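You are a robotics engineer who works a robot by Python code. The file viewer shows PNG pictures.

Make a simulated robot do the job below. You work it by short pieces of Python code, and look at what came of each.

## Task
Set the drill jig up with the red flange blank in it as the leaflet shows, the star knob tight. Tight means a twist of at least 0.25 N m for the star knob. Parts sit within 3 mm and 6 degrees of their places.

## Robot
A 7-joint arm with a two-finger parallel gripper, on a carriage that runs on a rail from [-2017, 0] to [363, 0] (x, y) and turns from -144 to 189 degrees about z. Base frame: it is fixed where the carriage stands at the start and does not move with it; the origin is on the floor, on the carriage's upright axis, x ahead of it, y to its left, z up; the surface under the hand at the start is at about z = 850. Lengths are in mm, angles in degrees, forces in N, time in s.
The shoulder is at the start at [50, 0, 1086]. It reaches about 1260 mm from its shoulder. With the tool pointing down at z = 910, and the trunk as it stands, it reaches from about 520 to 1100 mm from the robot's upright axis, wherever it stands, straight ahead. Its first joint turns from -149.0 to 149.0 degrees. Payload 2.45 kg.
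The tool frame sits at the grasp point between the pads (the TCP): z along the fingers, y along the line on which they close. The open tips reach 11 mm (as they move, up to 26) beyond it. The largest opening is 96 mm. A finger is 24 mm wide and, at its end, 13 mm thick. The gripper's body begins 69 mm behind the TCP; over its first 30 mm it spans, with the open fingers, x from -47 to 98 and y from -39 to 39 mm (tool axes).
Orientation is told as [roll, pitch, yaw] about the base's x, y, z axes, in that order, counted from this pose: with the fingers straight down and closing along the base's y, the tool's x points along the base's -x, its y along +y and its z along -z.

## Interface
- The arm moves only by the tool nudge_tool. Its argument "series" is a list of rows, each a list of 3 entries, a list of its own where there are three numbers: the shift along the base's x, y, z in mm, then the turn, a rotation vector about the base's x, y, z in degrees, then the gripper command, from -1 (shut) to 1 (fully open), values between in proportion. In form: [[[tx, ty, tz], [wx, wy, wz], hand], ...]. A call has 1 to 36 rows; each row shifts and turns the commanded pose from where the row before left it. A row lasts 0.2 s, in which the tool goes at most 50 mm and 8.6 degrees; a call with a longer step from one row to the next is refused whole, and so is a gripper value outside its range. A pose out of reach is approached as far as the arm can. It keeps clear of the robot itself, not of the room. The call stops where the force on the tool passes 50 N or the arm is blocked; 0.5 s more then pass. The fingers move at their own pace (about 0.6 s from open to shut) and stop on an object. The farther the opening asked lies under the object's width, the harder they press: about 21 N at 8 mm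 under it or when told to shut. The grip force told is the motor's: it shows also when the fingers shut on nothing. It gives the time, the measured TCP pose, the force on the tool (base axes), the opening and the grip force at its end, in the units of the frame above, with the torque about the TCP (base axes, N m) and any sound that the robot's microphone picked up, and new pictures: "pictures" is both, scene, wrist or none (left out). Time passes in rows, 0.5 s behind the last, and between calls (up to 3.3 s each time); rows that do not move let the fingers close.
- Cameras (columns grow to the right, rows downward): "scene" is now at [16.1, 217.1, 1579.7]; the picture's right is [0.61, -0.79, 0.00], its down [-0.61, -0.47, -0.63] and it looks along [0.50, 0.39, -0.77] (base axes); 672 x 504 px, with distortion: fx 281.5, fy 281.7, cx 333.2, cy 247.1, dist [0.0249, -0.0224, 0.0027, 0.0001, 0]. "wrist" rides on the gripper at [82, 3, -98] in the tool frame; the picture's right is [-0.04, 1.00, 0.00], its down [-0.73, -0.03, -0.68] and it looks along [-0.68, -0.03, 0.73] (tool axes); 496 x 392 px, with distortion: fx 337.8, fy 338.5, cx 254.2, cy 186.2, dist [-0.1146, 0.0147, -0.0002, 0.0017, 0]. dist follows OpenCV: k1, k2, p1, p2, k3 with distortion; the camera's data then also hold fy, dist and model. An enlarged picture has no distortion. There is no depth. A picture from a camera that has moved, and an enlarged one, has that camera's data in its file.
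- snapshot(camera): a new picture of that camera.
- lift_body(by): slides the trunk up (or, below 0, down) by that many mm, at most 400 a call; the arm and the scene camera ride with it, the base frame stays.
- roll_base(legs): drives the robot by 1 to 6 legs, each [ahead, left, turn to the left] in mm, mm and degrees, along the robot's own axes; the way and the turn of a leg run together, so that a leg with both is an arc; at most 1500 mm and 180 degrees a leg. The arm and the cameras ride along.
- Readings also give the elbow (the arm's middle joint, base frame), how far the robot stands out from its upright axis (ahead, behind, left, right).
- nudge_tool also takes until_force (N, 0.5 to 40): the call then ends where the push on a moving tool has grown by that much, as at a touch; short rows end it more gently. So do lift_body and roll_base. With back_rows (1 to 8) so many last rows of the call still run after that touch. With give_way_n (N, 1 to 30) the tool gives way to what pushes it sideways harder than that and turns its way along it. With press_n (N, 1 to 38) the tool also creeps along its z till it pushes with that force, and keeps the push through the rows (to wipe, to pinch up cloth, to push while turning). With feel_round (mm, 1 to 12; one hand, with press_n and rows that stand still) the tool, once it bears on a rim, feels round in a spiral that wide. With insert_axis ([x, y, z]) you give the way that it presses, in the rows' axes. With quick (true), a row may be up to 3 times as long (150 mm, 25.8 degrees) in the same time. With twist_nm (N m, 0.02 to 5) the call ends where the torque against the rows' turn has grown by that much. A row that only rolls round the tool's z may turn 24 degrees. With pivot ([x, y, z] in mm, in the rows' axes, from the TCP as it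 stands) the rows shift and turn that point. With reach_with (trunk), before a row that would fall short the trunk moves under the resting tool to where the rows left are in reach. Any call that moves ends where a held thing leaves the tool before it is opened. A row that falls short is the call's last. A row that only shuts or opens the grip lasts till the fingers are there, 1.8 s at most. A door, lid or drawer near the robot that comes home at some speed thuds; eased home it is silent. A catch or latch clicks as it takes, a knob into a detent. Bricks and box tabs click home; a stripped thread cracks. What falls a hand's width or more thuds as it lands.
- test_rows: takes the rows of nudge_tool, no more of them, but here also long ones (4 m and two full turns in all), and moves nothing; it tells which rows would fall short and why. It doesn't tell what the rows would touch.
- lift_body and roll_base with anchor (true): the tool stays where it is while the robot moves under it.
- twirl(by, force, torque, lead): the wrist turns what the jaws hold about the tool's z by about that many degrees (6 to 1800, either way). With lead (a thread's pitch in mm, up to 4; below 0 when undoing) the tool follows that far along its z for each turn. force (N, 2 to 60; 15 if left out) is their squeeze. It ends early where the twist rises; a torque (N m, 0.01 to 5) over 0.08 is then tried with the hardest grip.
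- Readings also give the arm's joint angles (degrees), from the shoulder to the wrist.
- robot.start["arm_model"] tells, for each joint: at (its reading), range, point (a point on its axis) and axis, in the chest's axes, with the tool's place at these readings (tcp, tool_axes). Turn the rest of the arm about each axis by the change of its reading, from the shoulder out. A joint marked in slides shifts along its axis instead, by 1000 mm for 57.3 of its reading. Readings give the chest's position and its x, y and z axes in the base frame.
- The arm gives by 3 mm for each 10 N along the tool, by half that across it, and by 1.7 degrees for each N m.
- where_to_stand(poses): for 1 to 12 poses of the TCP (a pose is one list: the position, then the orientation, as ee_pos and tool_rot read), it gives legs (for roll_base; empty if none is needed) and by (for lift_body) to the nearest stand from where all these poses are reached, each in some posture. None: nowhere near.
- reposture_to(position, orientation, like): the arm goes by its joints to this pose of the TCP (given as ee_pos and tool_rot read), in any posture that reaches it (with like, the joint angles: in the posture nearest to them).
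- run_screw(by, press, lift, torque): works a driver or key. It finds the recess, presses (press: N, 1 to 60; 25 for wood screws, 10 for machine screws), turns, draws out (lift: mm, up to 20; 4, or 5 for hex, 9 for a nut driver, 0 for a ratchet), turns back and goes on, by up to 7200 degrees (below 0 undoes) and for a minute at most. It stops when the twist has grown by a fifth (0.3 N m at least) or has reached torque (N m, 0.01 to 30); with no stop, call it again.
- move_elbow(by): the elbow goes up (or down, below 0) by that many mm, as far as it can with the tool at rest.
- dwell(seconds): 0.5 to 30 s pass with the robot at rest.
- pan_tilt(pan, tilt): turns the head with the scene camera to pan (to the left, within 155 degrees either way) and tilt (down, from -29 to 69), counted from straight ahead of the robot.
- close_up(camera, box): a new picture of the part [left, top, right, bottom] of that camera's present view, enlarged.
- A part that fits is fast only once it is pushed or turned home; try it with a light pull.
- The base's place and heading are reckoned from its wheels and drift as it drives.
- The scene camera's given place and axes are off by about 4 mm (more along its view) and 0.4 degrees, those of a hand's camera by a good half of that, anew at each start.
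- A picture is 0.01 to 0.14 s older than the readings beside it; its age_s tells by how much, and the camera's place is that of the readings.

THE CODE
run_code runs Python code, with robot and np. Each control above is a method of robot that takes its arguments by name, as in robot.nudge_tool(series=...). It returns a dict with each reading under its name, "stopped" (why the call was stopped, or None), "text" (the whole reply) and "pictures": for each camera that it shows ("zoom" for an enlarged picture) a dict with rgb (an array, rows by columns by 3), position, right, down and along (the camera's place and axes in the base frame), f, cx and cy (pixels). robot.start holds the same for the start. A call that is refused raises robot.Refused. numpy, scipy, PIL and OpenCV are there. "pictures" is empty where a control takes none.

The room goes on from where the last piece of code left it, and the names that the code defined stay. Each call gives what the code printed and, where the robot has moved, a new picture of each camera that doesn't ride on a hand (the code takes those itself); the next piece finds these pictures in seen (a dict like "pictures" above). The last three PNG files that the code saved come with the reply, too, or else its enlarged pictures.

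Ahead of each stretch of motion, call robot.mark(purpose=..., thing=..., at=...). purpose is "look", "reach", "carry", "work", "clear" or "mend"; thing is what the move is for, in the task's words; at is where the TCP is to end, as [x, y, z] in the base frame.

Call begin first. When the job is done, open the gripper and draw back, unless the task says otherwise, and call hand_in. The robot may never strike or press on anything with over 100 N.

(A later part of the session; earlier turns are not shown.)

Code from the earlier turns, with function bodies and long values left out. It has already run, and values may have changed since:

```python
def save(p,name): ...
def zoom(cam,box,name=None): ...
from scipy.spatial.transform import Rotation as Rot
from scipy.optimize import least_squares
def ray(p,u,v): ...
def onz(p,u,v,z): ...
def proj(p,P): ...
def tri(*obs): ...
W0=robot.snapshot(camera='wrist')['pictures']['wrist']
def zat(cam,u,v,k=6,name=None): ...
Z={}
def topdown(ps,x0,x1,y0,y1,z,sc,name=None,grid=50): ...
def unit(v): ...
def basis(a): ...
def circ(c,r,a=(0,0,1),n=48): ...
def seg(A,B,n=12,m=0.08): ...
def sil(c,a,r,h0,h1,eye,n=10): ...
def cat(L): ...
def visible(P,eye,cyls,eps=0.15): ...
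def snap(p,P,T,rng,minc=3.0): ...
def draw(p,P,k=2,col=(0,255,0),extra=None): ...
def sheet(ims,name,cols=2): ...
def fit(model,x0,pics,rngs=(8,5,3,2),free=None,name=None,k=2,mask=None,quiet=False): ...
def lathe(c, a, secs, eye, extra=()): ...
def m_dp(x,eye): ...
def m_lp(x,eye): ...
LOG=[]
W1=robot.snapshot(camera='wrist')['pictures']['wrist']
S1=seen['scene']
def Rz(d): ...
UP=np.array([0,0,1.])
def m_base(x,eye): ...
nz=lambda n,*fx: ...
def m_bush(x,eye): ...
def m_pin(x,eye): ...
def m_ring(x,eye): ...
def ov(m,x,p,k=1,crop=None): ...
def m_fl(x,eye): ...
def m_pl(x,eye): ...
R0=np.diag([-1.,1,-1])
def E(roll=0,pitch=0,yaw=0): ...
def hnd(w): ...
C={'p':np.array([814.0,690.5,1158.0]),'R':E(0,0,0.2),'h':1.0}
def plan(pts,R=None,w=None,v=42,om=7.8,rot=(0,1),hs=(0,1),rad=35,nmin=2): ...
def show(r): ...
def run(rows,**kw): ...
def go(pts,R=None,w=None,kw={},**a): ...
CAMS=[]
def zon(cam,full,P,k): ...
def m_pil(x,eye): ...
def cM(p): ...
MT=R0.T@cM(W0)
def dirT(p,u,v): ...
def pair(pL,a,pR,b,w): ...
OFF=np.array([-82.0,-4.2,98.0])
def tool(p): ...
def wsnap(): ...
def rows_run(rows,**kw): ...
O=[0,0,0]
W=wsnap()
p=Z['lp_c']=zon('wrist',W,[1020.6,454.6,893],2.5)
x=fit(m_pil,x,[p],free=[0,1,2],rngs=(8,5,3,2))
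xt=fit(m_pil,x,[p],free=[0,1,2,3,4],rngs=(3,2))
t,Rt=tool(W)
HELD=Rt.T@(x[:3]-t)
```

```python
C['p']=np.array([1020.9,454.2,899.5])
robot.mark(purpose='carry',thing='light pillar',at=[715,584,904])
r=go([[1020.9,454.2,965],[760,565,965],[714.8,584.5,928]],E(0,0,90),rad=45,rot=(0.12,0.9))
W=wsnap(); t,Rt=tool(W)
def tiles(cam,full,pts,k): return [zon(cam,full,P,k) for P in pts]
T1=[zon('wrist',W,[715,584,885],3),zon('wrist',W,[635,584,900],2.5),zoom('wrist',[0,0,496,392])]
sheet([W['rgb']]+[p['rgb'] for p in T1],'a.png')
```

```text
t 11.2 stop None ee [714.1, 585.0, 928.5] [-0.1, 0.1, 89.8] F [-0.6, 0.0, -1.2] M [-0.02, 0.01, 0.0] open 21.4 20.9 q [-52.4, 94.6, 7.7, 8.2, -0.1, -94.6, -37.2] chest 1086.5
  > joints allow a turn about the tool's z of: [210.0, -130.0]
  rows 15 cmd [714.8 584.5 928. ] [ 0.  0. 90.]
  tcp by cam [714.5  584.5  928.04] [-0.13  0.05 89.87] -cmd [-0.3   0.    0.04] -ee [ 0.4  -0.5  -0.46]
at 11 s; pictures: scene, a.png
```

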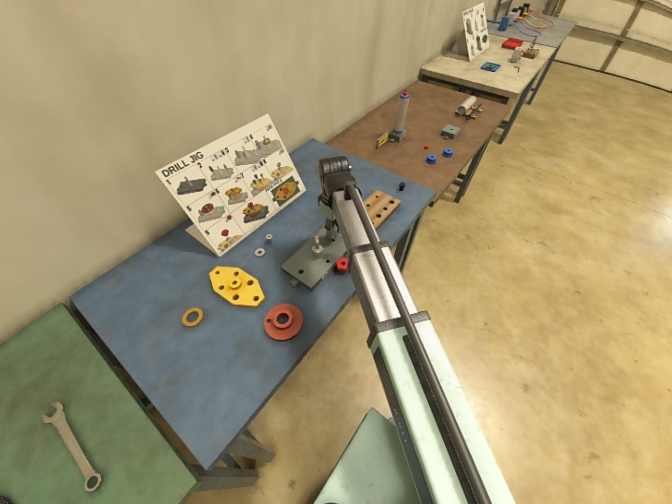

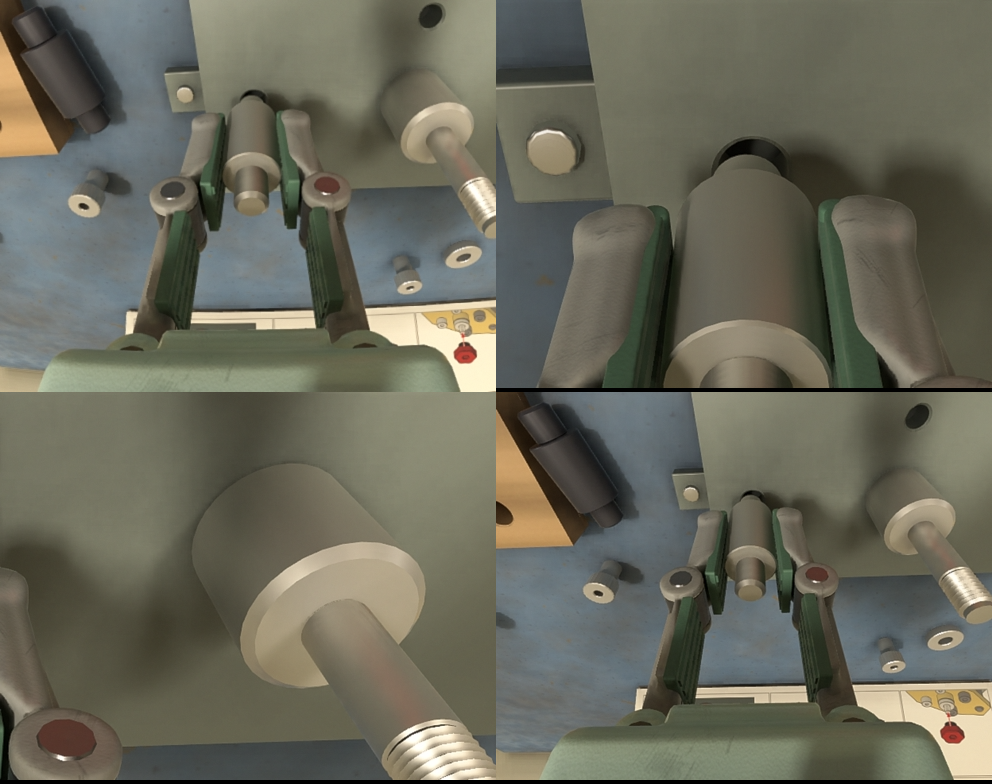

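```python
def gmask(full,w,cyls=(),tip=28):
    t,Rt=tool(full)
    def m(p,P):
        e=Rt.T@(p['position']-t); Q=(P-t)@Rt; d=e-Q; ok=np.ones(len(P),bool)
        for lo,hi in [([-14,w/2-1.5,-22],[14,w/2+17,tip]),([-14,-w/2-17,-22],[14,-w/2+1.5,tip]),([-19,w/2-1,-75],[19,w/2+22,-8]),([-19,-w/2-22,-75],[19,-w/2+1,-8]),([-48,-45,-120],[48,45,-66])]:
            with np.errstate(all='ignore'):
                a=(np.array(lo)-Q)/d; b=(np.array(hi)-Q)/d
            t0=np.minimum(a,b).max(1); t1=np.maximum(a,b).min(1); ok&=~((t0<t1)&(t1>0)&(t0<1))
        if cyls: ok&=visible(P,p['position'],cyls,eps=-0.6)
        return ok
    return m
def m_b2(x,eye):
    cx,cy,zt,yaw,ax,ay,L,W,dp,Rb,hb,rs,hs,cl,ch=x; c=np.array([cx,cy,zt]); R=E(ax,ay,0).as_matrix()@Rz(yaw); up=R[:,2]
    P,T,cyl=lathe(c,up,[(Rb,0,hb,0,2),(rs,hb,hs,0,1.0)],eye)
    co=[c+R@[sx*L/2,sy*W/2,0] for sx,sy in [(-1,-1),(1,-1),(1,1),(-1,1)]]
    Ls=[(P,T)]+[seg(co[i],co[(i+1)%4],40,0.02) for i in range(4)]
    for u,v,r in [(-80,0,8),(80,0,6),(0,-dp,5)]: Ls+=[circ(c+R@[u,v,-ch],r+cl,up),circ(c+R@[u,v,0],r+cl+ch,up)]
    return (*cat(Ls),cyl)
xb0=fit(m_b2,[634.3,585.2,871.5,0.08,0,0,211.3,124.9,40,16,36.3,6,87.5,0.2,1.0],[Z['w_base'],Z['w_stud'],Z['w_hole']],rngs=(3,2,1.5),free=nz(15))
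xh=fit(m_pil,[*(t+Rt@HELD),0,0,11,38,6,15,1.5,0.5],[zon('wrist',W,t+[0,0,-6],2.5)],free=[0,1,2],rngs=(5,3,2)); print('foot in tool',Rt.T@(xh[:3]-t))
mk=gmask(W,21.4,m_pil(xh,W['position'])[2])
T1=T1[:2]+[zon('wrist',W,[635,545,872],4),zat('wrist',470,200,4)]
xb1=fit(m_b2,[634.8,584,871.5,0,0,0,*xb0[6:]],T1,rngs=(14,9,5,3,2),free=[0,1,2,3],mask=mk)
xb2=fit(m_b2,xb1,T1,rngs=(3,2),free=[0,1,2,3,4,5,6,7,9,10,11,12,13,14],mask=mk)
for x in (xb1,xb2): print('hole',x[:3]+E(x[4],x[5],0).as_matrix()@Rz(x[3])@[80,0,0],'foot',xh[:3])
sheet([ov(m_b2,xb2,p) for p in T1],'a.png')
```

```text
fit [634.65 585.03 871.5    0.07  -0.07  -0.19 210.23 124.39  40.11  16.01  35.69   5.96  87.35   0.2    1.  ] n 1058 med 0.2
fit [714.51 583.63 880.19   0.     0.    11.    38.     6.    15.     1.5    0.5 ] n 280 med 0.33
foot in tool [ 0.83  0.1  47.85]
fit [633.83 585.91 872.91   0.12   0.     0.   210.23 124.39  40.11  16.01  35.69   5.96  87.35   0.2    1.  ] n 378 med 0.55
fit [633.86 585.95 873.4    0.14   0.48   0.23 210.25 122.5   40.11  15.94  35.26   6.    72.54   0.23   1.03] n 473 med 0.21
hole [713.83 586.08 872.91] foot [714.51 583.63 880.19]
hole [713.86 586.13 873.08] foot [714.51 583.63 880.19]
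at 11 s; pictures: a.png
```

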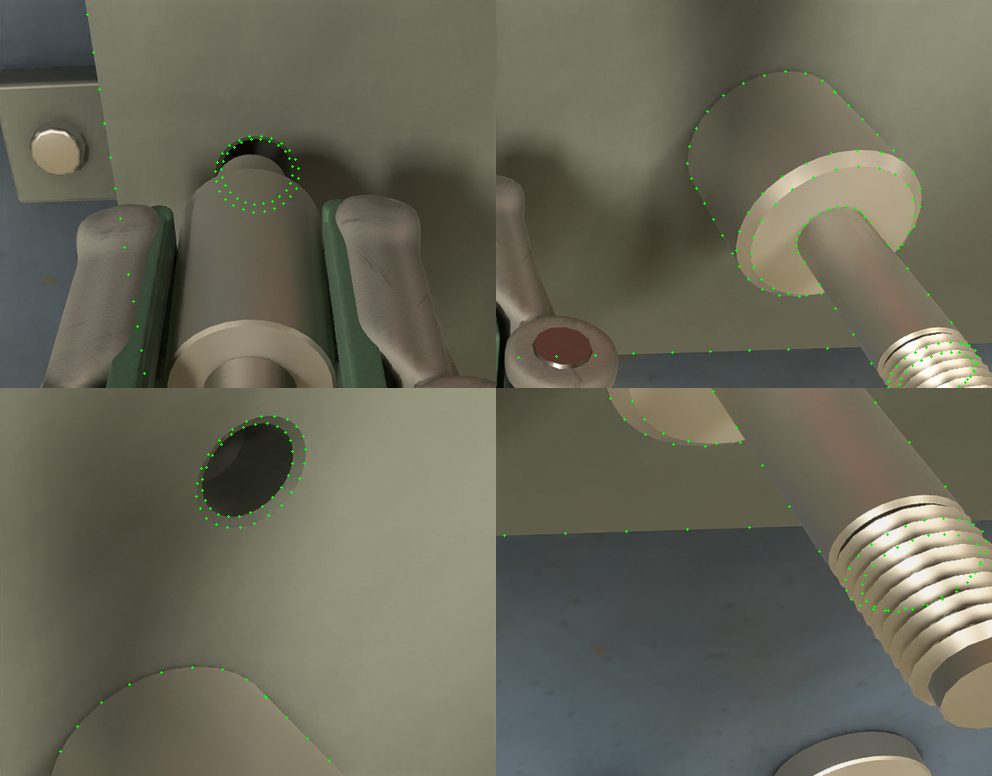

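```python
Z['w2_dp']=zat('wrist',70,75,2.6); Z['w2_lb']=zat('wrist',88,195,5); Z['w2_lb2']=zat('wrist',435,268,4); W2=W; XB_W2=xb2
robot.mark(purpose='carry',thing='light pillar',at=[714,587,905])
def down(total,first=O,fine=6,F=5,step=4,fs=1.2,**kw):
    h=C['h']; rows=[]; left=total
    if any(first): rows.append([list(map(float,first)),O,h]); left+=first[2]
    while left>1e-6:
        d=min(step,left-fine) if left>fine+0.5 else min(fs,left)
        rows.append([[0,0,-round(float(d),3)],O,h]); left-=d
    r=rows_run(rows,until_force=F,**kw); return r
r=down(26,[-0.65,2.6,-2],fine=7)
W=wsnap(); p=zon('wrist',W,[714,586,885],3); s=zon('scene',S1,[700,590,900],6)
sheet([p['rgb'],s['rgb']],'a.png')
```

```text
t 14.0 stop stopped in row 12: the force on the tool changed by as much as was asked; the commanded pose now lies on the row's line, as far along as the tool got ee [714.0, 587.1, 904.6] [0.1, 0.1, 89.8] F [-0.8, 0.5, 0.1] M [-0.01, 0.1, 0.01] open 21.4 20.5 q [-52.5, 92.8, 7.8, 8.2, 0.0, -93.0, -37.0] chest 1086.4
  > joints allow a turn about the tool's z of: [210.0, -130.0]
  > stopped in row 12: the force on the tool changed by as much as was asked; the commanded pose now lies on the row's line, as far along as the tool got
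  tcp by cam [714.45 588.45 906.88] [-0.    0.01 89.69] -cmd [0.3  1.35 4.88] -ee [0.45 1.35 2.28]
at 14 s; pictures: scene, a.png
```

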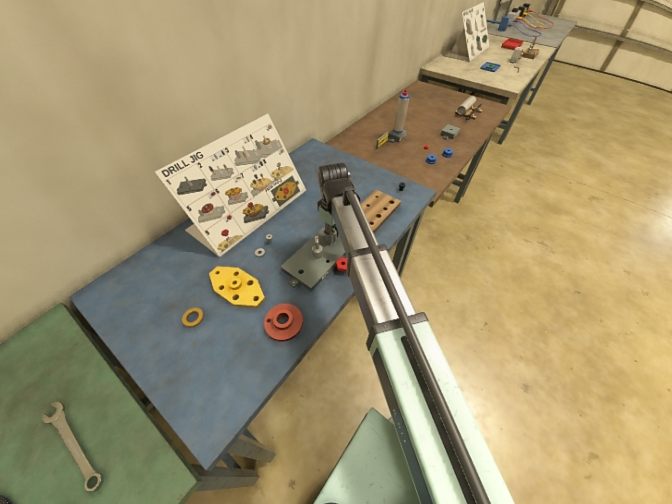

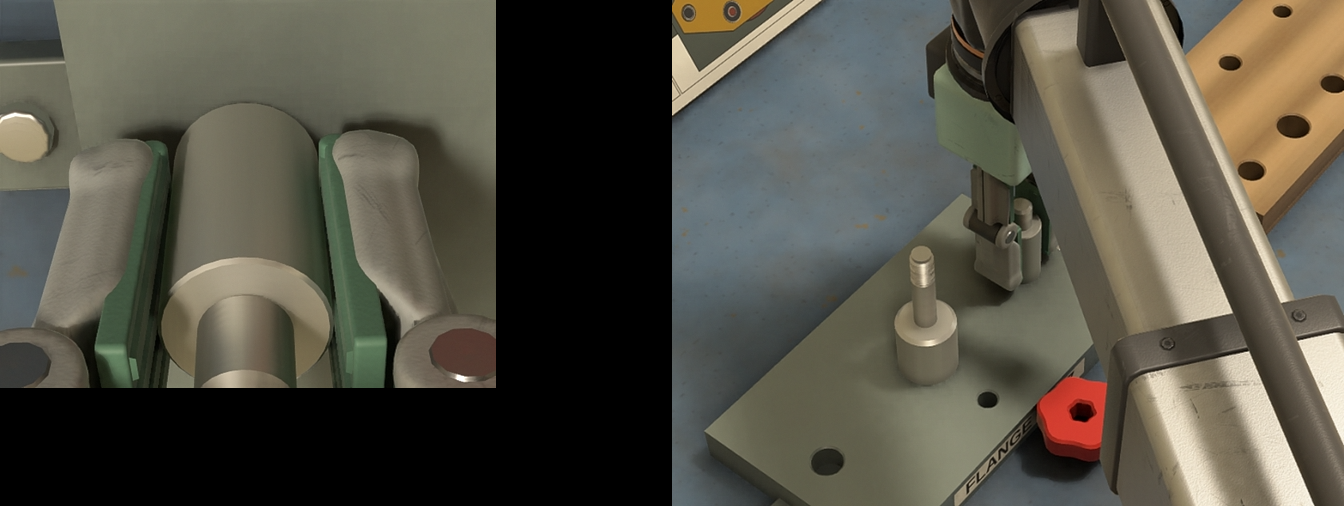

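```python
t,Rt=tool(W)
xh=fit(m_pil,[*(t+Rt@HELD),0,0,11,38,6,15,1.5,0.5],[zon('wrist',W,t+[0,0,-6],2.5)],free=[0,1,2],rngs=(8,5,3,2)); print('foot in tool',Rt.T@(xh[:3]-t))
def m_b2(x,eye):
    cx,cy,zt,yaw,ax,ay,L,W,dp,Rb,hb,rs,hs,cl,ch=x; c=np.array([cx,cy,zt]); R=E(ax,ay,0).as_matrix()@Rz(yaw); up=R[:,2]
    P,T,cyl=lathe(c,up,[(Rb,0,hb,0,2)],eye); cyl.append((c,up,rs,hb,hs-1.5))
    co=[c+R@[sx*L/2,sy*W/2,0] for sx,sy in [(-1,-1),(1,-1),(1,1),(-1,1)]]
    Ls=[(P,T)]+[seg(co[i],co[(i+1)%4],40,0.02) for i in range(4)]+sil(c,up,rs,hb,66,eye,14)+[circ(c+up*hs,4.6,up)]
    for u,v,r in [(-80,0,8),(80,0,6),(0,-dp,5)]: Ls+=[circ(c+R@[u,v,-ch],r+cl,up),circ(c+R@[u,v,0],r+cl+ch,up)]
    return (*cat(Ls),cyl)
xb2=fit(m_b2,[633.85,585.9,873,0.12,0,0,210,124,40,16,35.5,6,87,0.2,1],T1,rngs=(8,5,3,2),free=[0,1,2,3,4,5,7,10,12],mask=gmask(W2,21.4,m_pil([714.51,583.63,880.19,0,0,11,38,6,15,1.5,0.5],W2['position'])[2]))
T2=[zon('wrist',W,[635,586,890],2.5),zon('wrist',W,[735,570,872],2.5)]
xb3=fit(m_b2,xb2,T2,rngs=(14,8,5,3,2),free=[0,1,2],mask=gmask(W,21.4,m_pil(xh,W['position'])[2])); print('shoulder over base',xh[2]+15-xb3[2])
def m_dp2(x,eye):
    cx,cy,cz,az,el,R,Lb,r1,l1=x; a=E(0,-el,az).apply([1,0,0])
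    return lathe([cx,cy,cz],a,[(R,-Lb/2,Lb/2,.5,.5),(r1,-Lb/2-l1,-Lb/2,1.5,0),(r1,Lb/2,Lb/2+l1,0,1.5)],eye)
p=Z['w2_dp']; xd=fit(m_dp2,[811.5,569.5,865.5,104,0,13,38,8,15],[p],free=[0,1,2,3],rngs=(14,8,5,3,2))
sheet([ov(m_dp2,xd,p),ov(m_b2,xb2,T1[3]),ov(m_b2,xb3,T2[0])],'a.png',3)
p=Z['w2_lb']; fit(m_bush,[825.5,650,852.5,7,18.3,10.4,29.2,3.1],[p],free=[0,1],rngs=(20,14,8,5,3,2))
```

```text
fit [714.47 587.59 859.08   0.     0.    11.    38.     6.    15.     1.5    0.5 ] n 262 med 0.24
foot in tool [ 0.85 -0.03 47.8 ]
fit [633.93 585.84 873.26   0.06   0.17  -0.03 210.   123.71  40.    16.    35.21   6.    87.     0.2    1.  ] n 372 med 0.24
fit [634.24 587.56 874.01   0.06   0.17  -0.03 210.   123.71  40.    16.    35.21   6.    87.     0.2    1.  ] n 141 med 0.21
shoulder over base 0.07043828352016135
fit [811.69 568.5  864.46 103.83   0.    13.    38.     8.    15.  ] n 303 med 0.37
fit [825.02 648.45 852.5    7.    18.3   10.4   29.2    3.1 ] n 194 med 0.34
at 14 s; pictures: a.png
```

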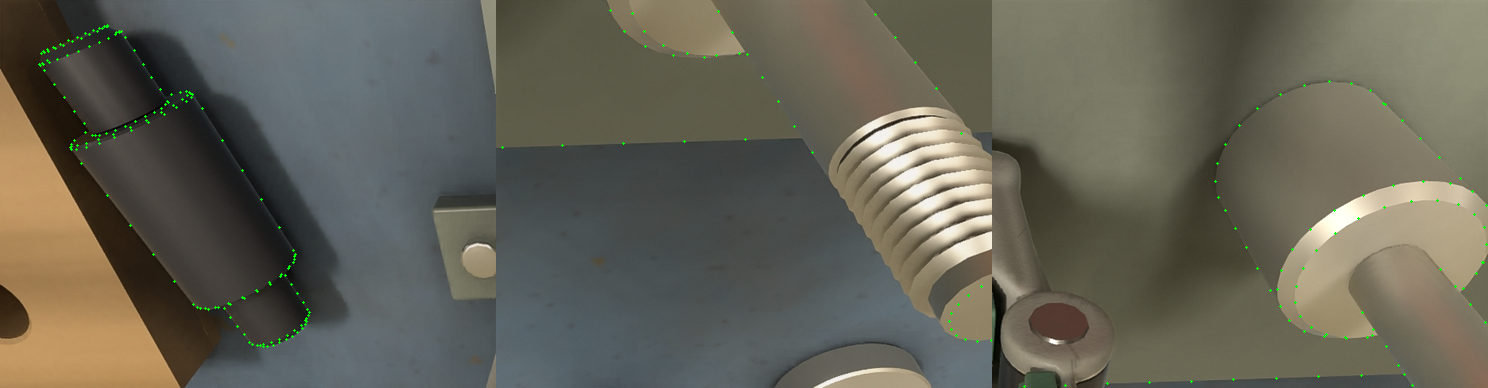

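```python
C['p'][2]=905.8
robot.mark(purpose='clear',thing='light pillar',at=[714,587,965])
def release_then(w,pts,R=None,w2=None,**a):
    h=hnd(w); C['h']=h
    rows,p,R,h2=plan(pts,R,w2,**a); r=run([[O,O,h]]+rows); C.update(p=p,R=R,h=h2); print('  rows',len(rows),'cmd',p); return r
rows_run([[O,O,hnd(34)]])
A=np.array([np.cos(np.radians(103.9)),np.sin(np.radians(103.9)),0]); Lt=np.array([A[1],-A[0],0]); cd=np.array([811.5,568.5,865])
tgt=cd+37*A-1.7*Lt; tgt[2]=911
robot.mark(purpose='reach',thing='dark pillar',at=[801,604,888])
r=go([[714.15,587.1,975],[tgt[0],tgt[1],975],tgt],E(0,0,103.9),w=21,rad=25,rot=(0.3,0.85),hs=(0.45,0.85),v=35)
W=wsnap(); t,Rt=tool(W)
p=zon('wrist',W,cd+15*A,2.5); s=zon('scene',S1,[800,600,890],6)
sheet([W['rgb'],p['rgb']],'a.png')
```

```text
t 14.8 stop None ee [714.2, 587.1, 904.5] [0.0, 0.1, 90.2] F [-0.9, 0.1, 0.6] M [0.0, -0.04, 0.01] open 33.9 0.0 q [-52.5, 92.8, 7.8, 8.2, 0.0, -92.9, -37.5] chest 1086.5
  > mean force: [-0.45, -0.12, -0.06]
  > joints allow a turn about the tool's z of: [210.0, -130.0]
t 17.0 stop None ee [799.8, 603.1, 909.6] [0.0, -0.2, 103.9] F [-0.2, -0.1, -0.2] M [-0.05, 0.0, 0.0] open 20.9 0.2 q [-48.3, 92.9, 9.7, 10.1, 0.1, -92.9, -55.4] chest 1086.5
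  > joints allow a turn about the tool's z of: [220.0, -110.0]
  rows 9 cmd [800.96 604.01 911.  ] [  0.    0.  103.9]
  tcp by cam [801.37 604.25 910.25] [ -0.11  -0.17 103.85] -cmd [ 0.41  0.24 -0.75] -ee [1.57 1.15 0.65]
at 17 s; pictures: scene, a.png
```

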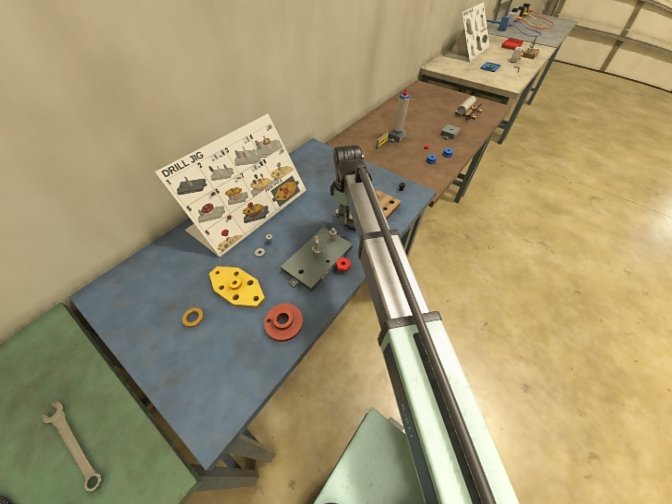

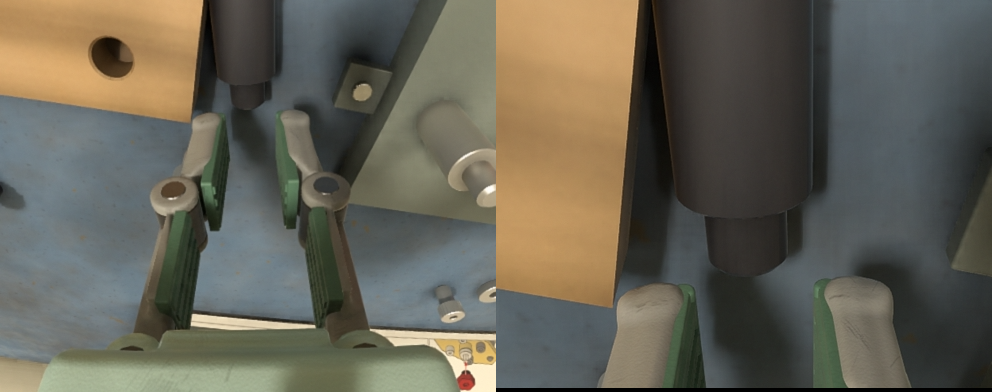

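```python
x=fit(m_dp2,[811.9,568.7,864.3,103.9,0,13,38,8,15],[p],free=[0,1,3],rngs=(10,8,5,3,2))
print('centre in tool',Rt.T@(x[:3]-t))
pl=zon('wrist',W,[714,586,900],3); xl=fit(m_pil,[714.3,586.2,857.5,0,0,11,38,6,15,1.5,0.5],[pl],free=[0,1,2],rngs=(12,8,5,3,2))
for uv in [(117,306),(128,170),(142,10)]:
    q=onz(p,*uv,875.3); print('rack edge',q,Rt.T@(q-t))
print('tip near',*pair(p,(195,286),p,(322,282),20.9))
for uv in [(120,305),(199,305)]:
    d=dirT(p,*uv); print('finger',d*(118/d[2])-OFF)
sheet([ov(m_dp2,x,p),ov(m_pil,xl,pl)],'a.png')
```

```text
fit [812.1  568.77 864.3  104.02   0.    13.    38.     8.    15.  ] n 121 med 0.33
centre in tool [37.16 -1.84 45.84]
fit [714.52 586.44 857.85   0.     0.    11.    38.     6.    15.     1.5    0.5 ] n 193 med 0.27
rack edge [828.87 610.8  875.3 ] [  0.32 -28.2   35.01]
rack edge [829.01 583.16 875.3 ] [ 27.19 -21.72  34.91]
rack edge [828.98 558.04 875.3 ] [ 51.58 -15.68  34.83]
tip near [-67.05  -3.95 114.4 ] [-0.08 20.9  -0.05]
finger [  9.71 -24.    20.  ]
finger [  9.15 -10.34  20.  ]
at 17 s; pictures: a.png
```

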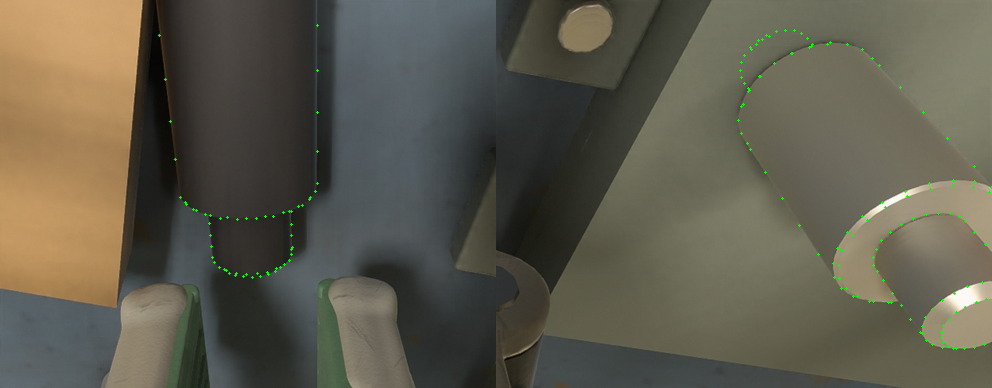

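```python
robot.mark(purpose='work',thing='dark pillar',at=[784,600,887])
h=C['h']
rows=[[[0,0,-d],O,h] for d in (5,5,4,4,3,2.5)]+[[(-Lt*d).round(3).tolist(),O,h] for d in (1.5,2,2.5,2.5,2.5,2.5,2,1.5,1)]
r=rows_run(rows,until_force=5)
W=wsnap(); t,Rt=tool(W)
p=zat('wrist',250,80,2.4)
sheet([W['rgb'],p['rgb']],'a.png')
```

```text
t 20.4 stop None ee [783.2, 600.2, 885.9] [0.0, -0.2, 104.0] F [0.4, 0.2, 0.0] M [0.01, 0.01, 0.0] open 20.9 0.3 q [-49.0, 91.3, 9.3, 9.7, 0.1, -91.2, -54.7] chest 1086.5
  > joints allow a turn about the tool's z of: [220.0, -110.0]
  tcp by cam [784.23 599.14 887.38] [ -0.    -0.19 103.88] -cmd [ 0.74 -0.55 -0.12] -ee [ 1.03 -1.06  1.48]
at 21 s; pictures: scene, a.png
```

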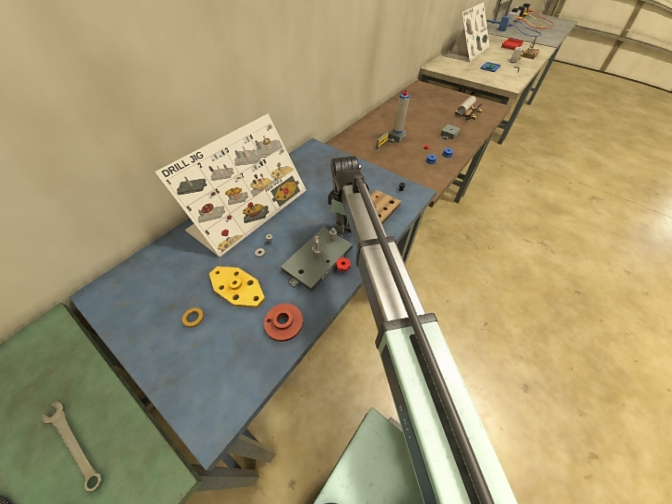

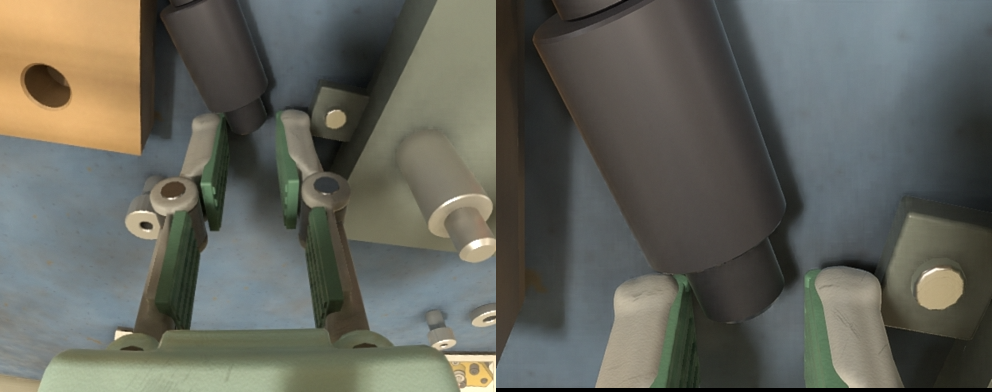

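```python
a1=onz(p,228,235,864.5); a0=onz(p,99,25,864.5); print(a0,a1)
c=(a0+a1)/2; az=np.degrees(np.arctan2(*(a1-a0)[1::-1]))
x=fit(m_dp2,[c[0],c[1],864.6,az,0,13,38,8,15],[p],free=[0,1,3],rngs=(20,14,8,5),mask=gmask(W,20.9))
x=fit(m_dp2,x,[p],free=[0,1,2,3],rngs=(5,3,2),mask=gmask(W,20.9))
print('centre in tool',Rt.T@(x[:3]-t))
pl=zon('wrist',W,[714,586,900],2.5); xl=fit(m_pil,[714.3,586.2,857.5,0,0,11,38,6,15,1.5,0.5],[pl],free=[0,1,2],rngs=(12,8,5,3,2))
for uv in [(411,205),(390,327)]: print('tab',onz(p,*uv,857))
print('rack',onz(W,141,155,875.5),onz(W,137,20,875.5))
sheet([ov(m_dp2,x,p),ov(m_pil,xl,pl)],'a.png')
```

```text
[816.   552.75 864.5 ] [792.15 581.47 864.5 ]
fit [804.82 565.42 864.6  126.87   0.    13.    38.     8.    15.  ] n 134 med 2.09
fit [804.83 565.11 865.56 127.72   0.    13.    38.     8.    15.  ] n 108 med 0.97
centre in tool [ 38.05 -11.84  21.69]
fit [714.43 585.41 858.8    0.     0.    11.    38.     6.    15.     1.5    0.5 ] n 255 med 0.22
tab [760.67 573.11 857.  ]
tab [756.1  598.85 857.  ]
rack [828.77 610.07 875.5 ] [829.65 555.76 875.5 ]
at 21 s; pictures: a.png
```

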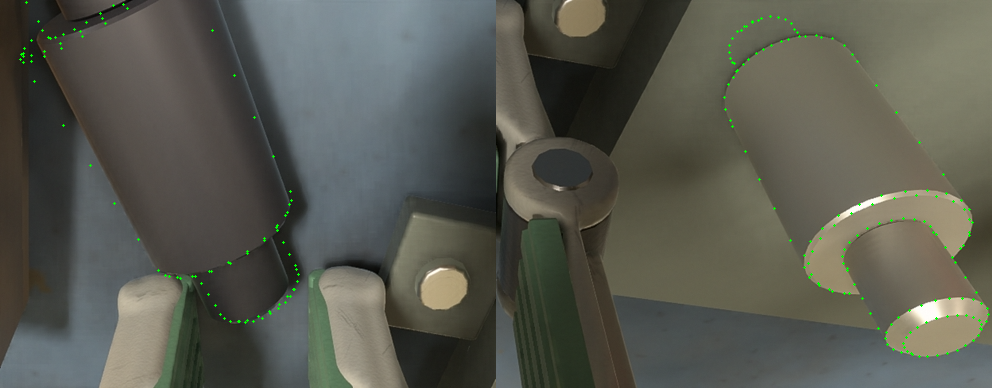

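```python
def axis_from_sil(p,pts,z,R,x0):
    def res(y):
        a=np.array([np.cos(np.radians(y[1])),np.sin(np.radians(y[1])),0]); c=np.array([y[0],x0[1],z]); o=[]
        for uv in pts:
            e,d=ray(p,*uv); n=unit(np.cross(a,d)); o.append(abs((e-c)@n)-R)
        return o
    r=least_squares(res,[x0[0],x0[3]]); print(r.x,r.fun); return r.x
y=axis_from_sil(p,[(40,50),(152,265),(222,2),(288,195)],865.3,13,x)
x=fit(m_dp2,[y[0],x[1],865.3,y[1],0,13,38,8,15],[p],free=[0,1,3],rngs=(6,4,3,2),mask=gmask(W,20.9))
xd=fit(m_dp2,x,[p],free=[0,1,2,3],rngs=(3,2),mask=gmask(W,20.9))
print('centre in tool',Rt.T@(xd[:3]-t))
sheet([ov(m_dp2,xd,p,2)],'a.png')
```

```text
[803.18 121.4 ] [ 0.17 -0.03  0.19 -0.06]
fit [803.84 564.17 865.3  121.56   0.    13.    38.     8.    15.  ] n 147 med 0.69
fit [803.85 564.1  865.46 121.54   0.    13.    38.     8.    15.  ] n 147 med 0.58
centre in tool [ 38.79 -10.64  21.79]
at 21 s; pictures: a.png
```

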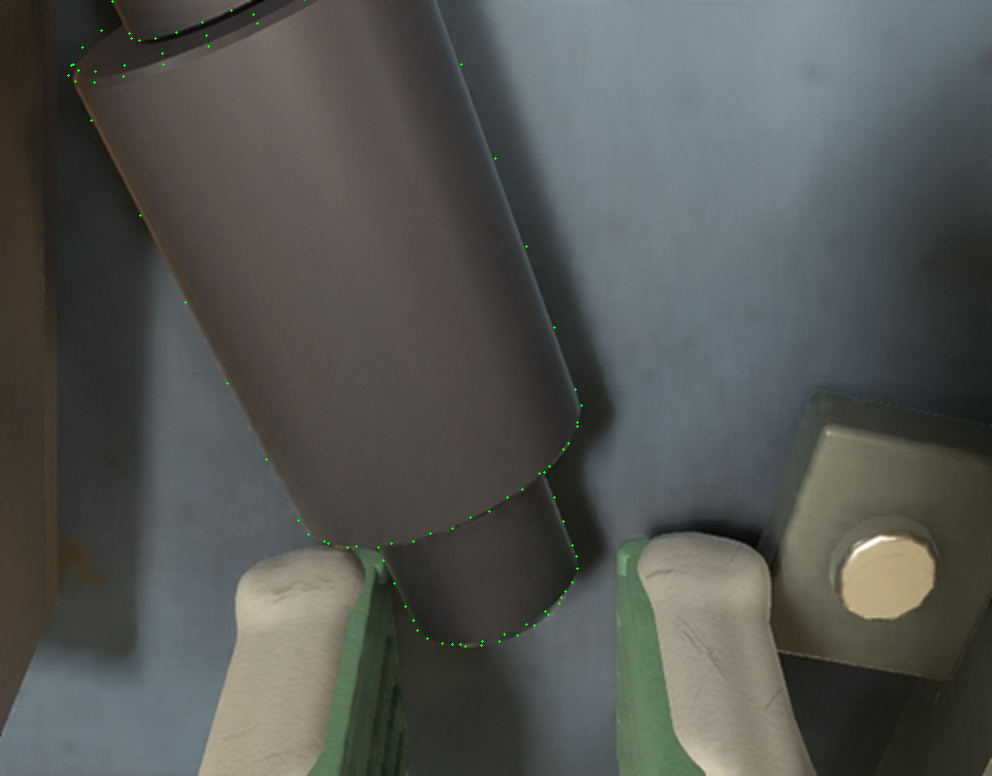

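```python
def tipz(w): return 26-(67-np.sqrt(67**2-(w/2-5.7)**2))
cd=np.array([803.2,564.6,865.2]); AZ=121.55; A=Rz(AZ)@[1,0,0]; Lt=np.array([A[1],-A[0],0])
def boxpts(lo,hi,st=1.5):
    g=[np.linspace(l,h,max(2,int((h-l)/st)+1)) for l,h in zip(lo,hi)]; X=np.stack(np.meshgrid(*g,indexing='ij'),-1)
    m=np.zeros(X.shape[:3],bool); m[[0,-1]]=1; m[:,[0,-1]]=1; m[:,:,[0,-1]]=1; return X[m]
def gpts(w):
    f=np.vstack([boxpts([-12,w/2,-22],[12,w/2+13.5,tipz(w)]),boxpts([-17,w/2+2,-69],[17,w/2+21,tipz(w)-36],3)])
    return np.vstack([f,f*[1,-1,1],boxpts([-47,-39,-99],[47,39,-69],5),boxpts([-65,-45,-260],[50,45,-99],8),boxpts([60,-22,-140],[115,26,-80],5)])
def sd_box(P,lo,hi):
    q=np.maximum(np.array(lo)-P,P-np.array(hi)); return np.linalg.norm(np.maximum(q,0),axis=1)+np.minimum(q.max(1),0)
def sd_cyl(P,c,a,r,h0,h1):
    q=P-np.array(c); h=q@a; rr=np.linalg.norm(q-h[:,None]*a,axis=1); d=np.stack([rr-r,np.maximum(h0-h,h-h1)],1)
    return np.linalg.norm(np.maximum(d,0),axis=1)+np.minimum(d.max(1),0)
OB={'table':lambda P:sd_box(P,[100,428,800],[1180,1100,852.2]),'rack':lambda P:sd_box(P,[829,499,850],[1020,611,876]),'base':lambda P:sd_box(P,[529,524,850],[739,648,873.2]),'tab':lambda P:sd_box(P,[509,573,850],[759,599,862]),
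 'lp':lambda P:sd_cyl(P,[714,586,873],UP,11,0,53),'stud':lambda P:np.minimum(sd_cyl(P,[634,586,873],UP,6,0,88),sd_cyl(P,[634,586,873],UP,16,0,36)),'lb':lambda P:sd_cyl(P,[825,648.5,852],UP,10.5,0,30),
 'pin':lambda P:sd_cyl(P,[754,478,852],UP,5,0,40),'knob':lambda P:sd_cyl(P,[648,503,852],UP,24,0,38),'flange':lambda P:sd_cyl(P,[409,520,852],UP,52,0,28),
 'dp':lambda P:np.minimum(sd_cyl(P,cd,A,13,-19,19),sd_cyl(P,cd,A,8,-34,34))}
def clear(p,R,w,lim=25):
    P=p+gpts(w)@(R.as_matrix()@R0).T; o={k:round(float(f(P).min()),1) for k,f in OB.items()}; return {k:v for k,v in o.items() if v<lim}
def pose_dp(a,lat,n,th,yaw,w):
    R=E(0,th,yaw); tip=cd+a*A+lat*Lt+(n-13)*UP; return tip-R.apply([0,0,-1])*tipz(w),R,w
def poses2rows(PS):
    rows=[];p,R=C['p'],C['R']
    for q,S,w in PS: rows.append([(q-p).round(3).tolist(),(S*R.inv()).as_rotvec(degrees=True).round(4).tolist(),hnd(w)]); p,R=q,S
    return rows
th=[1.5,5,10,15.5,21,26.5,32,37,41,43.7,45]; yw=[105.5,108.5,112,115.5,118.5,120.5,AZ,AZ,AZ,AZ,AZ]
aa=[41,41,40.5,39.5,38,36.5,35,33.5,32,31,30.5]; la=[1.8,1.5,1,.5,0,-.3,-.6,-.8,-1,-1,-1]; nn=[11,12.5,13.5,14,14.5,15,15,15,15,14.7,14.5]
PS=[pose_dp(*v,32) for v in zip(aa,la,nn,th,yw)]
print(clear(C['p'],C['R'],21))
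for q in PS+[pose_dp(7.5,-1,11,45,AZ,32),pose_dp(7.5,-1,10.7,45,AZ,26)]: print(q[0],clear(*q))
rows=poses2rows(PS)
print(robot.test_rows(series=rows)['text'])
```

```text
{'table': 9.5, 'rack': 19.3, 'base': 18.3, 'tab': 0.1, 'lb': 24.2, 'dp': -0.1}
[783.1  601.12 888.39] {'table': 10.7, 'rack': 14.1, 'base': 12.6, 'tab': 1.0, 'lp': 22.6, 'lb': 21.2, 'dp': 5.9}
[782.33 602.41 889.81] {'table': 11.5, 'rack': 14.2, 'base': 12.0, 'tab': 2.0, 'lp': 22.0, 'lb': 20.5, 'dp': 6.4}
[781.22 603.69 890.52] {'table': 11.4, 'rack': 14.4, 'base': 11.4, 'tab': 1.7, 'lp': 21.0, 'lb': 19.5, 'dp': 7.0}
[780.06 604.6  890.49] {'table': 10.8, 'rack': 14.4, 'base': 11.1, 'tab': 1.0, 'lp': 19.6, 'lb': 18.7, 'dp': 7.8}
[779.01 604.92 890.23] {'table': 10.2, 'rack': 14.4, 'base': 10.9, 'tab': 0.4, 'lp': 18.2, 'lb': 18.5, 'dp': 7.8}
[778.14 605.24 889.76] {'table': 9.6, 'rack': 14.3, 'base': 10.8, 'tab': -0.2, 'lp': 17.0, 'lb': 18.5, 'dp': 7.7}
[777.39 605.49 888.57] {'table': 8.6, 'rack': 14.2, 'base': 10.3, 'tab': -1.2, 'lp': 16.2, 'lb': 18.2, 'dp': 7.4}
[777.05 605.66 887.33] {'table': 7.8, 'rack': 13.9, 'base': 9.9, 'tab': -2.0, 'lp': 16.0, 'lb': 17.4, 'dp': 6.9}
[776.95 605.44 886.22] {'table': 7.1, 'rack': 13.5, 'base': 9.5, 'tab': -2.7, 'lp': 15.8, 'lb': 17.0, 'dp': 6.3}
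[777.02 605.33 885.12] {'table': 6.4, 'rack': 13.2, 'base': 8.0, 'tab': -2.6, 'lp': 15.8, 'lb': 16.6, 'dp': 6.0}
[777.06 605.26 884.52] {'table': 6.0, 'rack': 13.0, 'base': 6.9, 'tab': -2.7, 'lp': 15.8, 'lb': 16.4, 'dp': 5.9}
[789.1  585.66 881.02] {'table': 2.5, 'rack': 1.0, 'base': 9.0, 'tab': 5.7, 'lp': 15.8, 'lb': 17.1, 'dp': 2.0}
[788.95 585.89 881.  ] {'table': 2.2, 'rack': 3.6, 'base': 11.1, 'tab': 7.5, 'lp': 16.0, 'lb': 19.9, 'dp': -1.0}
every row is in reach
at 21 s; pictures: scene
```

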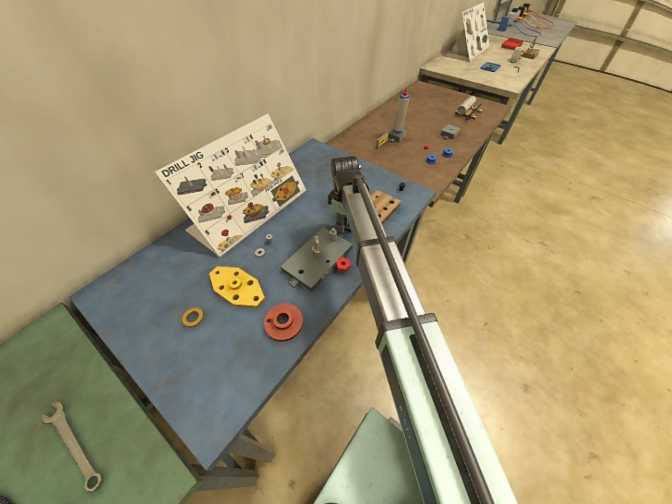

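```python
nn=[13,15.5,17,18,18.5,19,19.5,20,20,20,20]; aa=[41,41,40.5,39.5,38,36.5,35,33,31,29.5,28.5]
ww=[26,32]+[32]*9
PS=[pose_dp(*v) for v in zip(aa,la,nn,th,yw,ww)]
print([min(clear(*q).values()) for q in PS])
robot.mark(purpose='reach',thing='dark pillar',at=[789,586,881])
r=rows_run(poses2rows(PS))
W=wsnap(); t,Rt=tool(W)
p=zon('wrist',W,cd+10*A,2.2)
sheet([W['rgb'],ov(m_dp2,[*cd,AZ,0,13,38,8,15],p)],'a.png')
```

```text
[3.0, 4.9, 5.1, 5.0, 4.4, 3.8, 3.3, 3.0, 2.3, 1.9, 1.7]
t 23.4 stop None ee [778.0, 603.3, 889.9] [0.1, 45.1, 121.7] F [0.1, 1.2, -0.5] M [0.0, 0.01, 0.03] open 31.5 0.0 q [-59.3, 87.1, 11.0, 11.5, -40.9, -107.3, -67.4] chest 1086.5
  > joints allow a turn about the tool's z of: [240.0, -100.0]
  tcp by cam [779.23 604.75 891.04] [  0.18  45.14 121.71] -cmd [1.12 1.19 1.02] -ee [1.23 1.45 1.14]
at 23 s; pictures: scene, a.png
```

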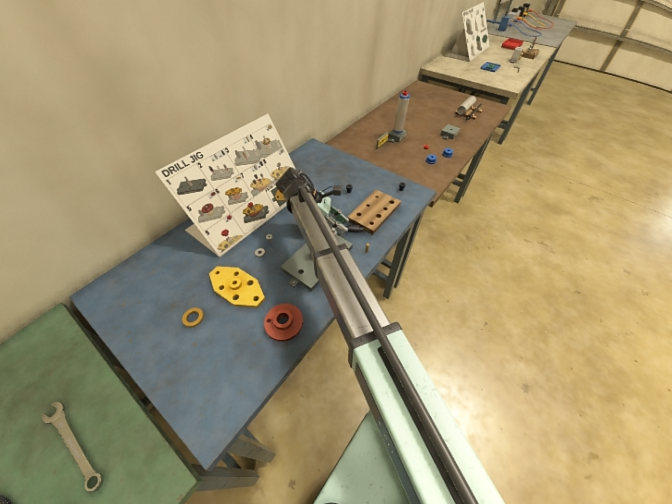

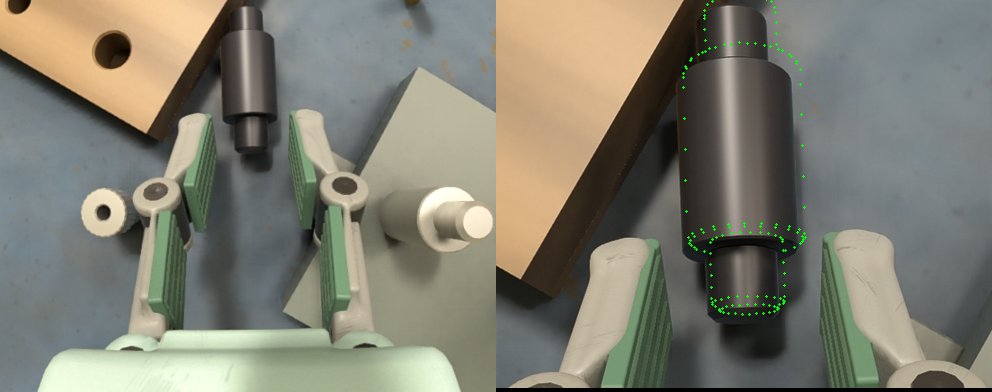

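```python
c=cd+2.2*A+1.7*Lt+[0,0,0.8]
x=fit(m_dp2,[*c,AZ-0.7,0,13,38,8,15],[p],free=[0,1,3],rngs=(5,3,2),mask=gmask(W,31.5))
x=fit(m_dp2,x,[p],free=[0,1,2,3],rngs=(3,2),mask=gmask(W,31.5))
xs=fit(m_dp2,x,[p],free=[0,1,3,5,6,7,8],rngs=(3,2),mask=gmask(W,31.5))
pl=zon('wrist',W,[714,586,900],2.5); xl=fit(m_pil,[715,587,859,0,0,11,38,6,15,1.5,0.5],[pl],free=[0,1,2],rngs=(10,8,5,3,2))
print('rack',onz(p,23,280,876.5),onz(p,190,10,876.5),onz(p,58,298,853))
print('centre in tool',Rt.T@(x[:3]-t), 'cmd frame',x[:3]-t+C['p'])
sheet([ov(m_dp2,x,p),ov(m_pil,xl,pl)],'a.png')
```

```text
fit [803.37 567.53 866.   122.53   0.    13.    38.     8.    15.  ] n 249 med 1.07
fit [803.58 567.26 863.89 122.4    0.    13.    38.     8.    15.  ] n 299 med 0.37
fit [803.6  567.2  863.89 122.29   0.    12.88  38.18   7.9   14.95] n 300 med 0.3
fit [714.08 587.78 858.     0.     0.    11.    38.     6.    15.     1.5    0.5 ] n 241 med 0.16
rack [828.15 613.07 876.5 ] [826.6  547.26 876.5 ] [828.28 612.71 853.  ]
centre in tool [12.27 -1.16 50.83] cmd frame [802.46 566.06 862.87]
at 23 s; pictures: a.png
```

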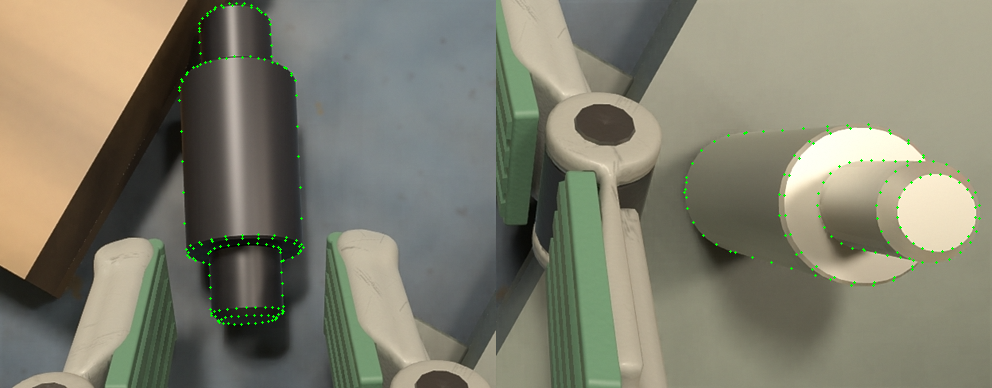

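```python
cd=np.array([802.5,566.1,864.0]); AZ=122.1; A=Rz(AZ)@[1,0,0]; Lt=np.array([A[1],-A[0],0])
q,R,_=pose_dp(8.5,-1.2,11,45,AZ,31.5); print(q,C['p'])
r=go([q],R,v=4.5,kw=dict(until_force=4))
if not r['stopped']:
    r=rows_run([[(Lt*0.6).tolist(),O,hnd(26)],[O,O,hnd(20)],[O,O,-1]])
W=wsnap(); t,Rt=tool(W)
p=zon('wrist',W,cd+3*A,2.1)
x=fit(m_dp2,[*(cd+t-C['p']-0.6*Lt),AZ,0,12.95,38,7.95,15],[p],free=[0,1,2,3],rngs=(8,5,3,2),mask=gmask(W,26))
print('centre in tool',Rt.T@(x[:3]-t))
sheet([W['rgb'],ov(m_dp2,x,p)],'a.png')
```

```text
[787.48 587.78 879.85] [778.11 603.55 890.02]
t 25.4 stop None ee [787.0, 588.8, 878.6] [0.1, 45.0, 122.2] F [0.6, 0.0, 0.3] M [-0.01, 0.0, 0.01] open 31.5 0.0 q [-58.3, 86.3, 10.8, 11.2, -41.1, -105.8, -68.1] chest 1086.5
  > joints allow a turn about the tool's z of: [240.0, -100.0]
  rows 8 cmd [787.48 587.78 879.85] [  0.   45.  122.1]
t 26.8 stop None ee [787.1, 588.9, 878.6] [0.1, 45.0, 122.2] F [-0.1, 0.9, -0.7] M [0.0, -0.01, -0.01] open 25.7 20.5 q [-58.3, 86.3, 10.8, 11.2, -41.2, -105.8, -68.1] chest 1086.5
  > mean force: [-0.33, 0.0, -0.03]
  > joints allow a turn about the tool's z of: [240.0, -100.0]
  tcp by cam [786.64 589.32 880.83] [ -0.02  45.03 122.11] -cmd [-1.35  1.22  0.98] -ee [-0.46  0.42  2.23]
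fit [801.48 566.32 864.8  122.9    0.    12.95  38.     7.95  15.  ] n 265 med 0.37
centre in tool [ 8.   -0.33 30.69]
at 27 s; pictures: scene, a.png
```

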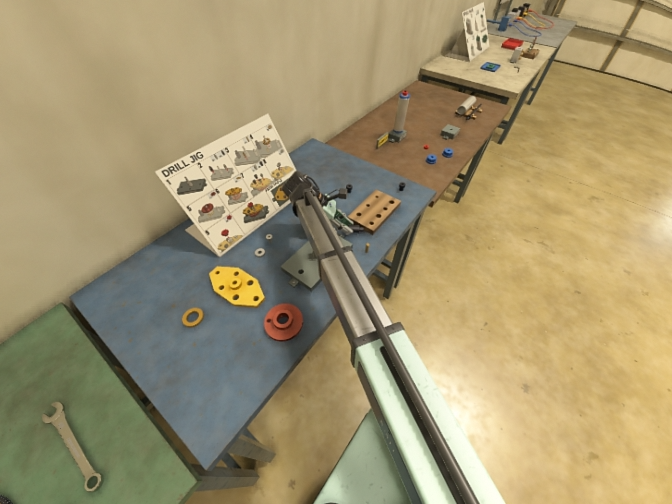

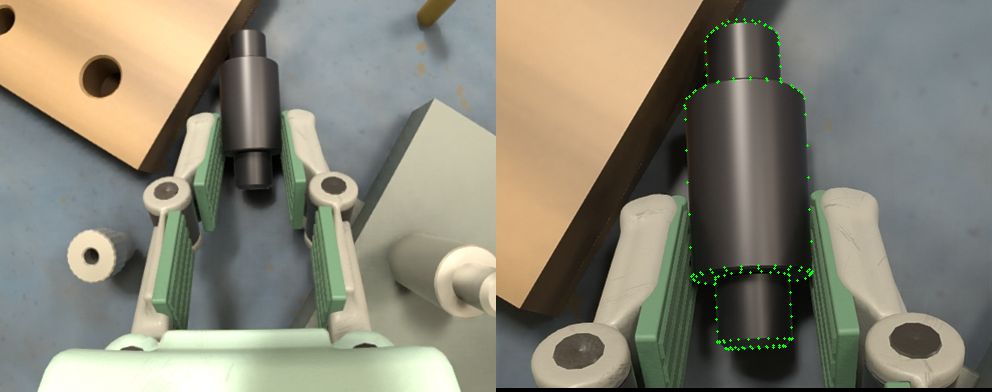

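```python
HC=Rt.T@(x[:3]-t)
robot.mark(purpose='carry',thing='dark pillar',at=[554,570,920])
pts=[[778,586,1045],[554,569.8,1045],[554,569.8,945]]
rows,_,_,_=plan(pts,E(0,-45,90),rad=70,rot=(0.16,0.88),v=32,om=7)
print(len(rows),robot.test_rows(series=rows)['text'])
p_,R_=C['p'].copy(),C['R']; del OB['dp']; m=[]
for d,w_,h in rows:
    p_=p_+d; R_=Rot.from_rotvec(w_,degrees=True)*R_; Rm=R_.as_matrix()@R0
    ax=Rm@[-.707,0,-.707]; Pp=p_+Rm@HC+np.linspace(-34,34,12)[:,None]*ax
    m.append((min(clear(p_,R_,26,999).values()),round(min(f(Pp).min() for f in OB.values())-13)))
print(m)
```

```text
19 every row is in reach
[(5.1, -4), (13.4, 2), (18.4, 25), (32.2, 44), (46.7, 55), (60.0, 70), (74.4, 77), (85.4, 71), (69.6, 61), (57.8, 57), (56.0, 34), (57.8, 19), (56.9, 22), (54.5, 39), (51.6, 55), (47.6, 40), (46.5, 17), (40.7, 3), (39.1, -3)]
at 27 s; pictures: scene
```

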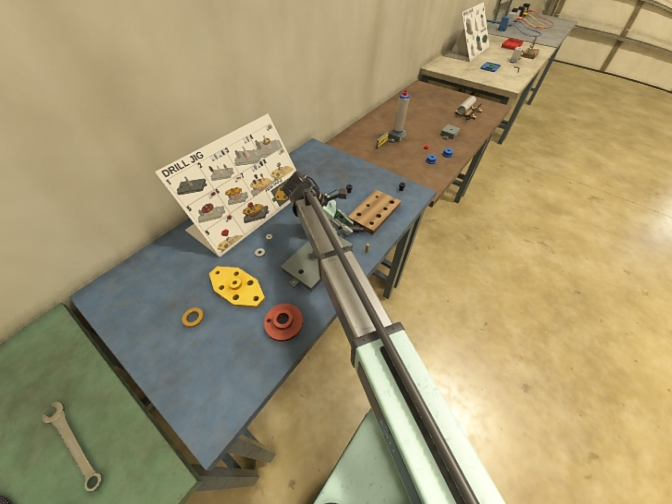

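```python
r=go(pts,E(0,-45,90),rad=70,rot=(0.16,0.88),v=28,om=6.5)
W=wsnap(); t,Rt=tool(W)
p=zon('wrist',W,t+Rt@HC,2.1); s=zon('scene',S1,[570,590,900],6)
sheet([W['rgb'],s['rgb']],'a.png')
```

```text
t 31.7 stop None ee [552.6, 570.3, 944.6] [-0.1, -45.0, 90.1] F [-0.6, 0.5, -2.3] M [-0.03, 0.02, 0.0] open 25.7 20.2 q [-55.2, 91.3, 1.1, 1.5, 29.0, -55.6, -43.5] chest 1086.4
  > joints allow a turn about the tool's z of: [210.0, -130.0]
  rows 21 cmd [554.  569.8 945. ] [  0. -45.  90.]
  tcp by cam [555.62 571.17 944.2 ] [ -0.21 -44.96  90.2 ] -cmd [ 1.62  1.37 -0.8 ] -ee [ 3.02  0.87 -0.4 ]
at 32 s; pictures: scene, a.png
```

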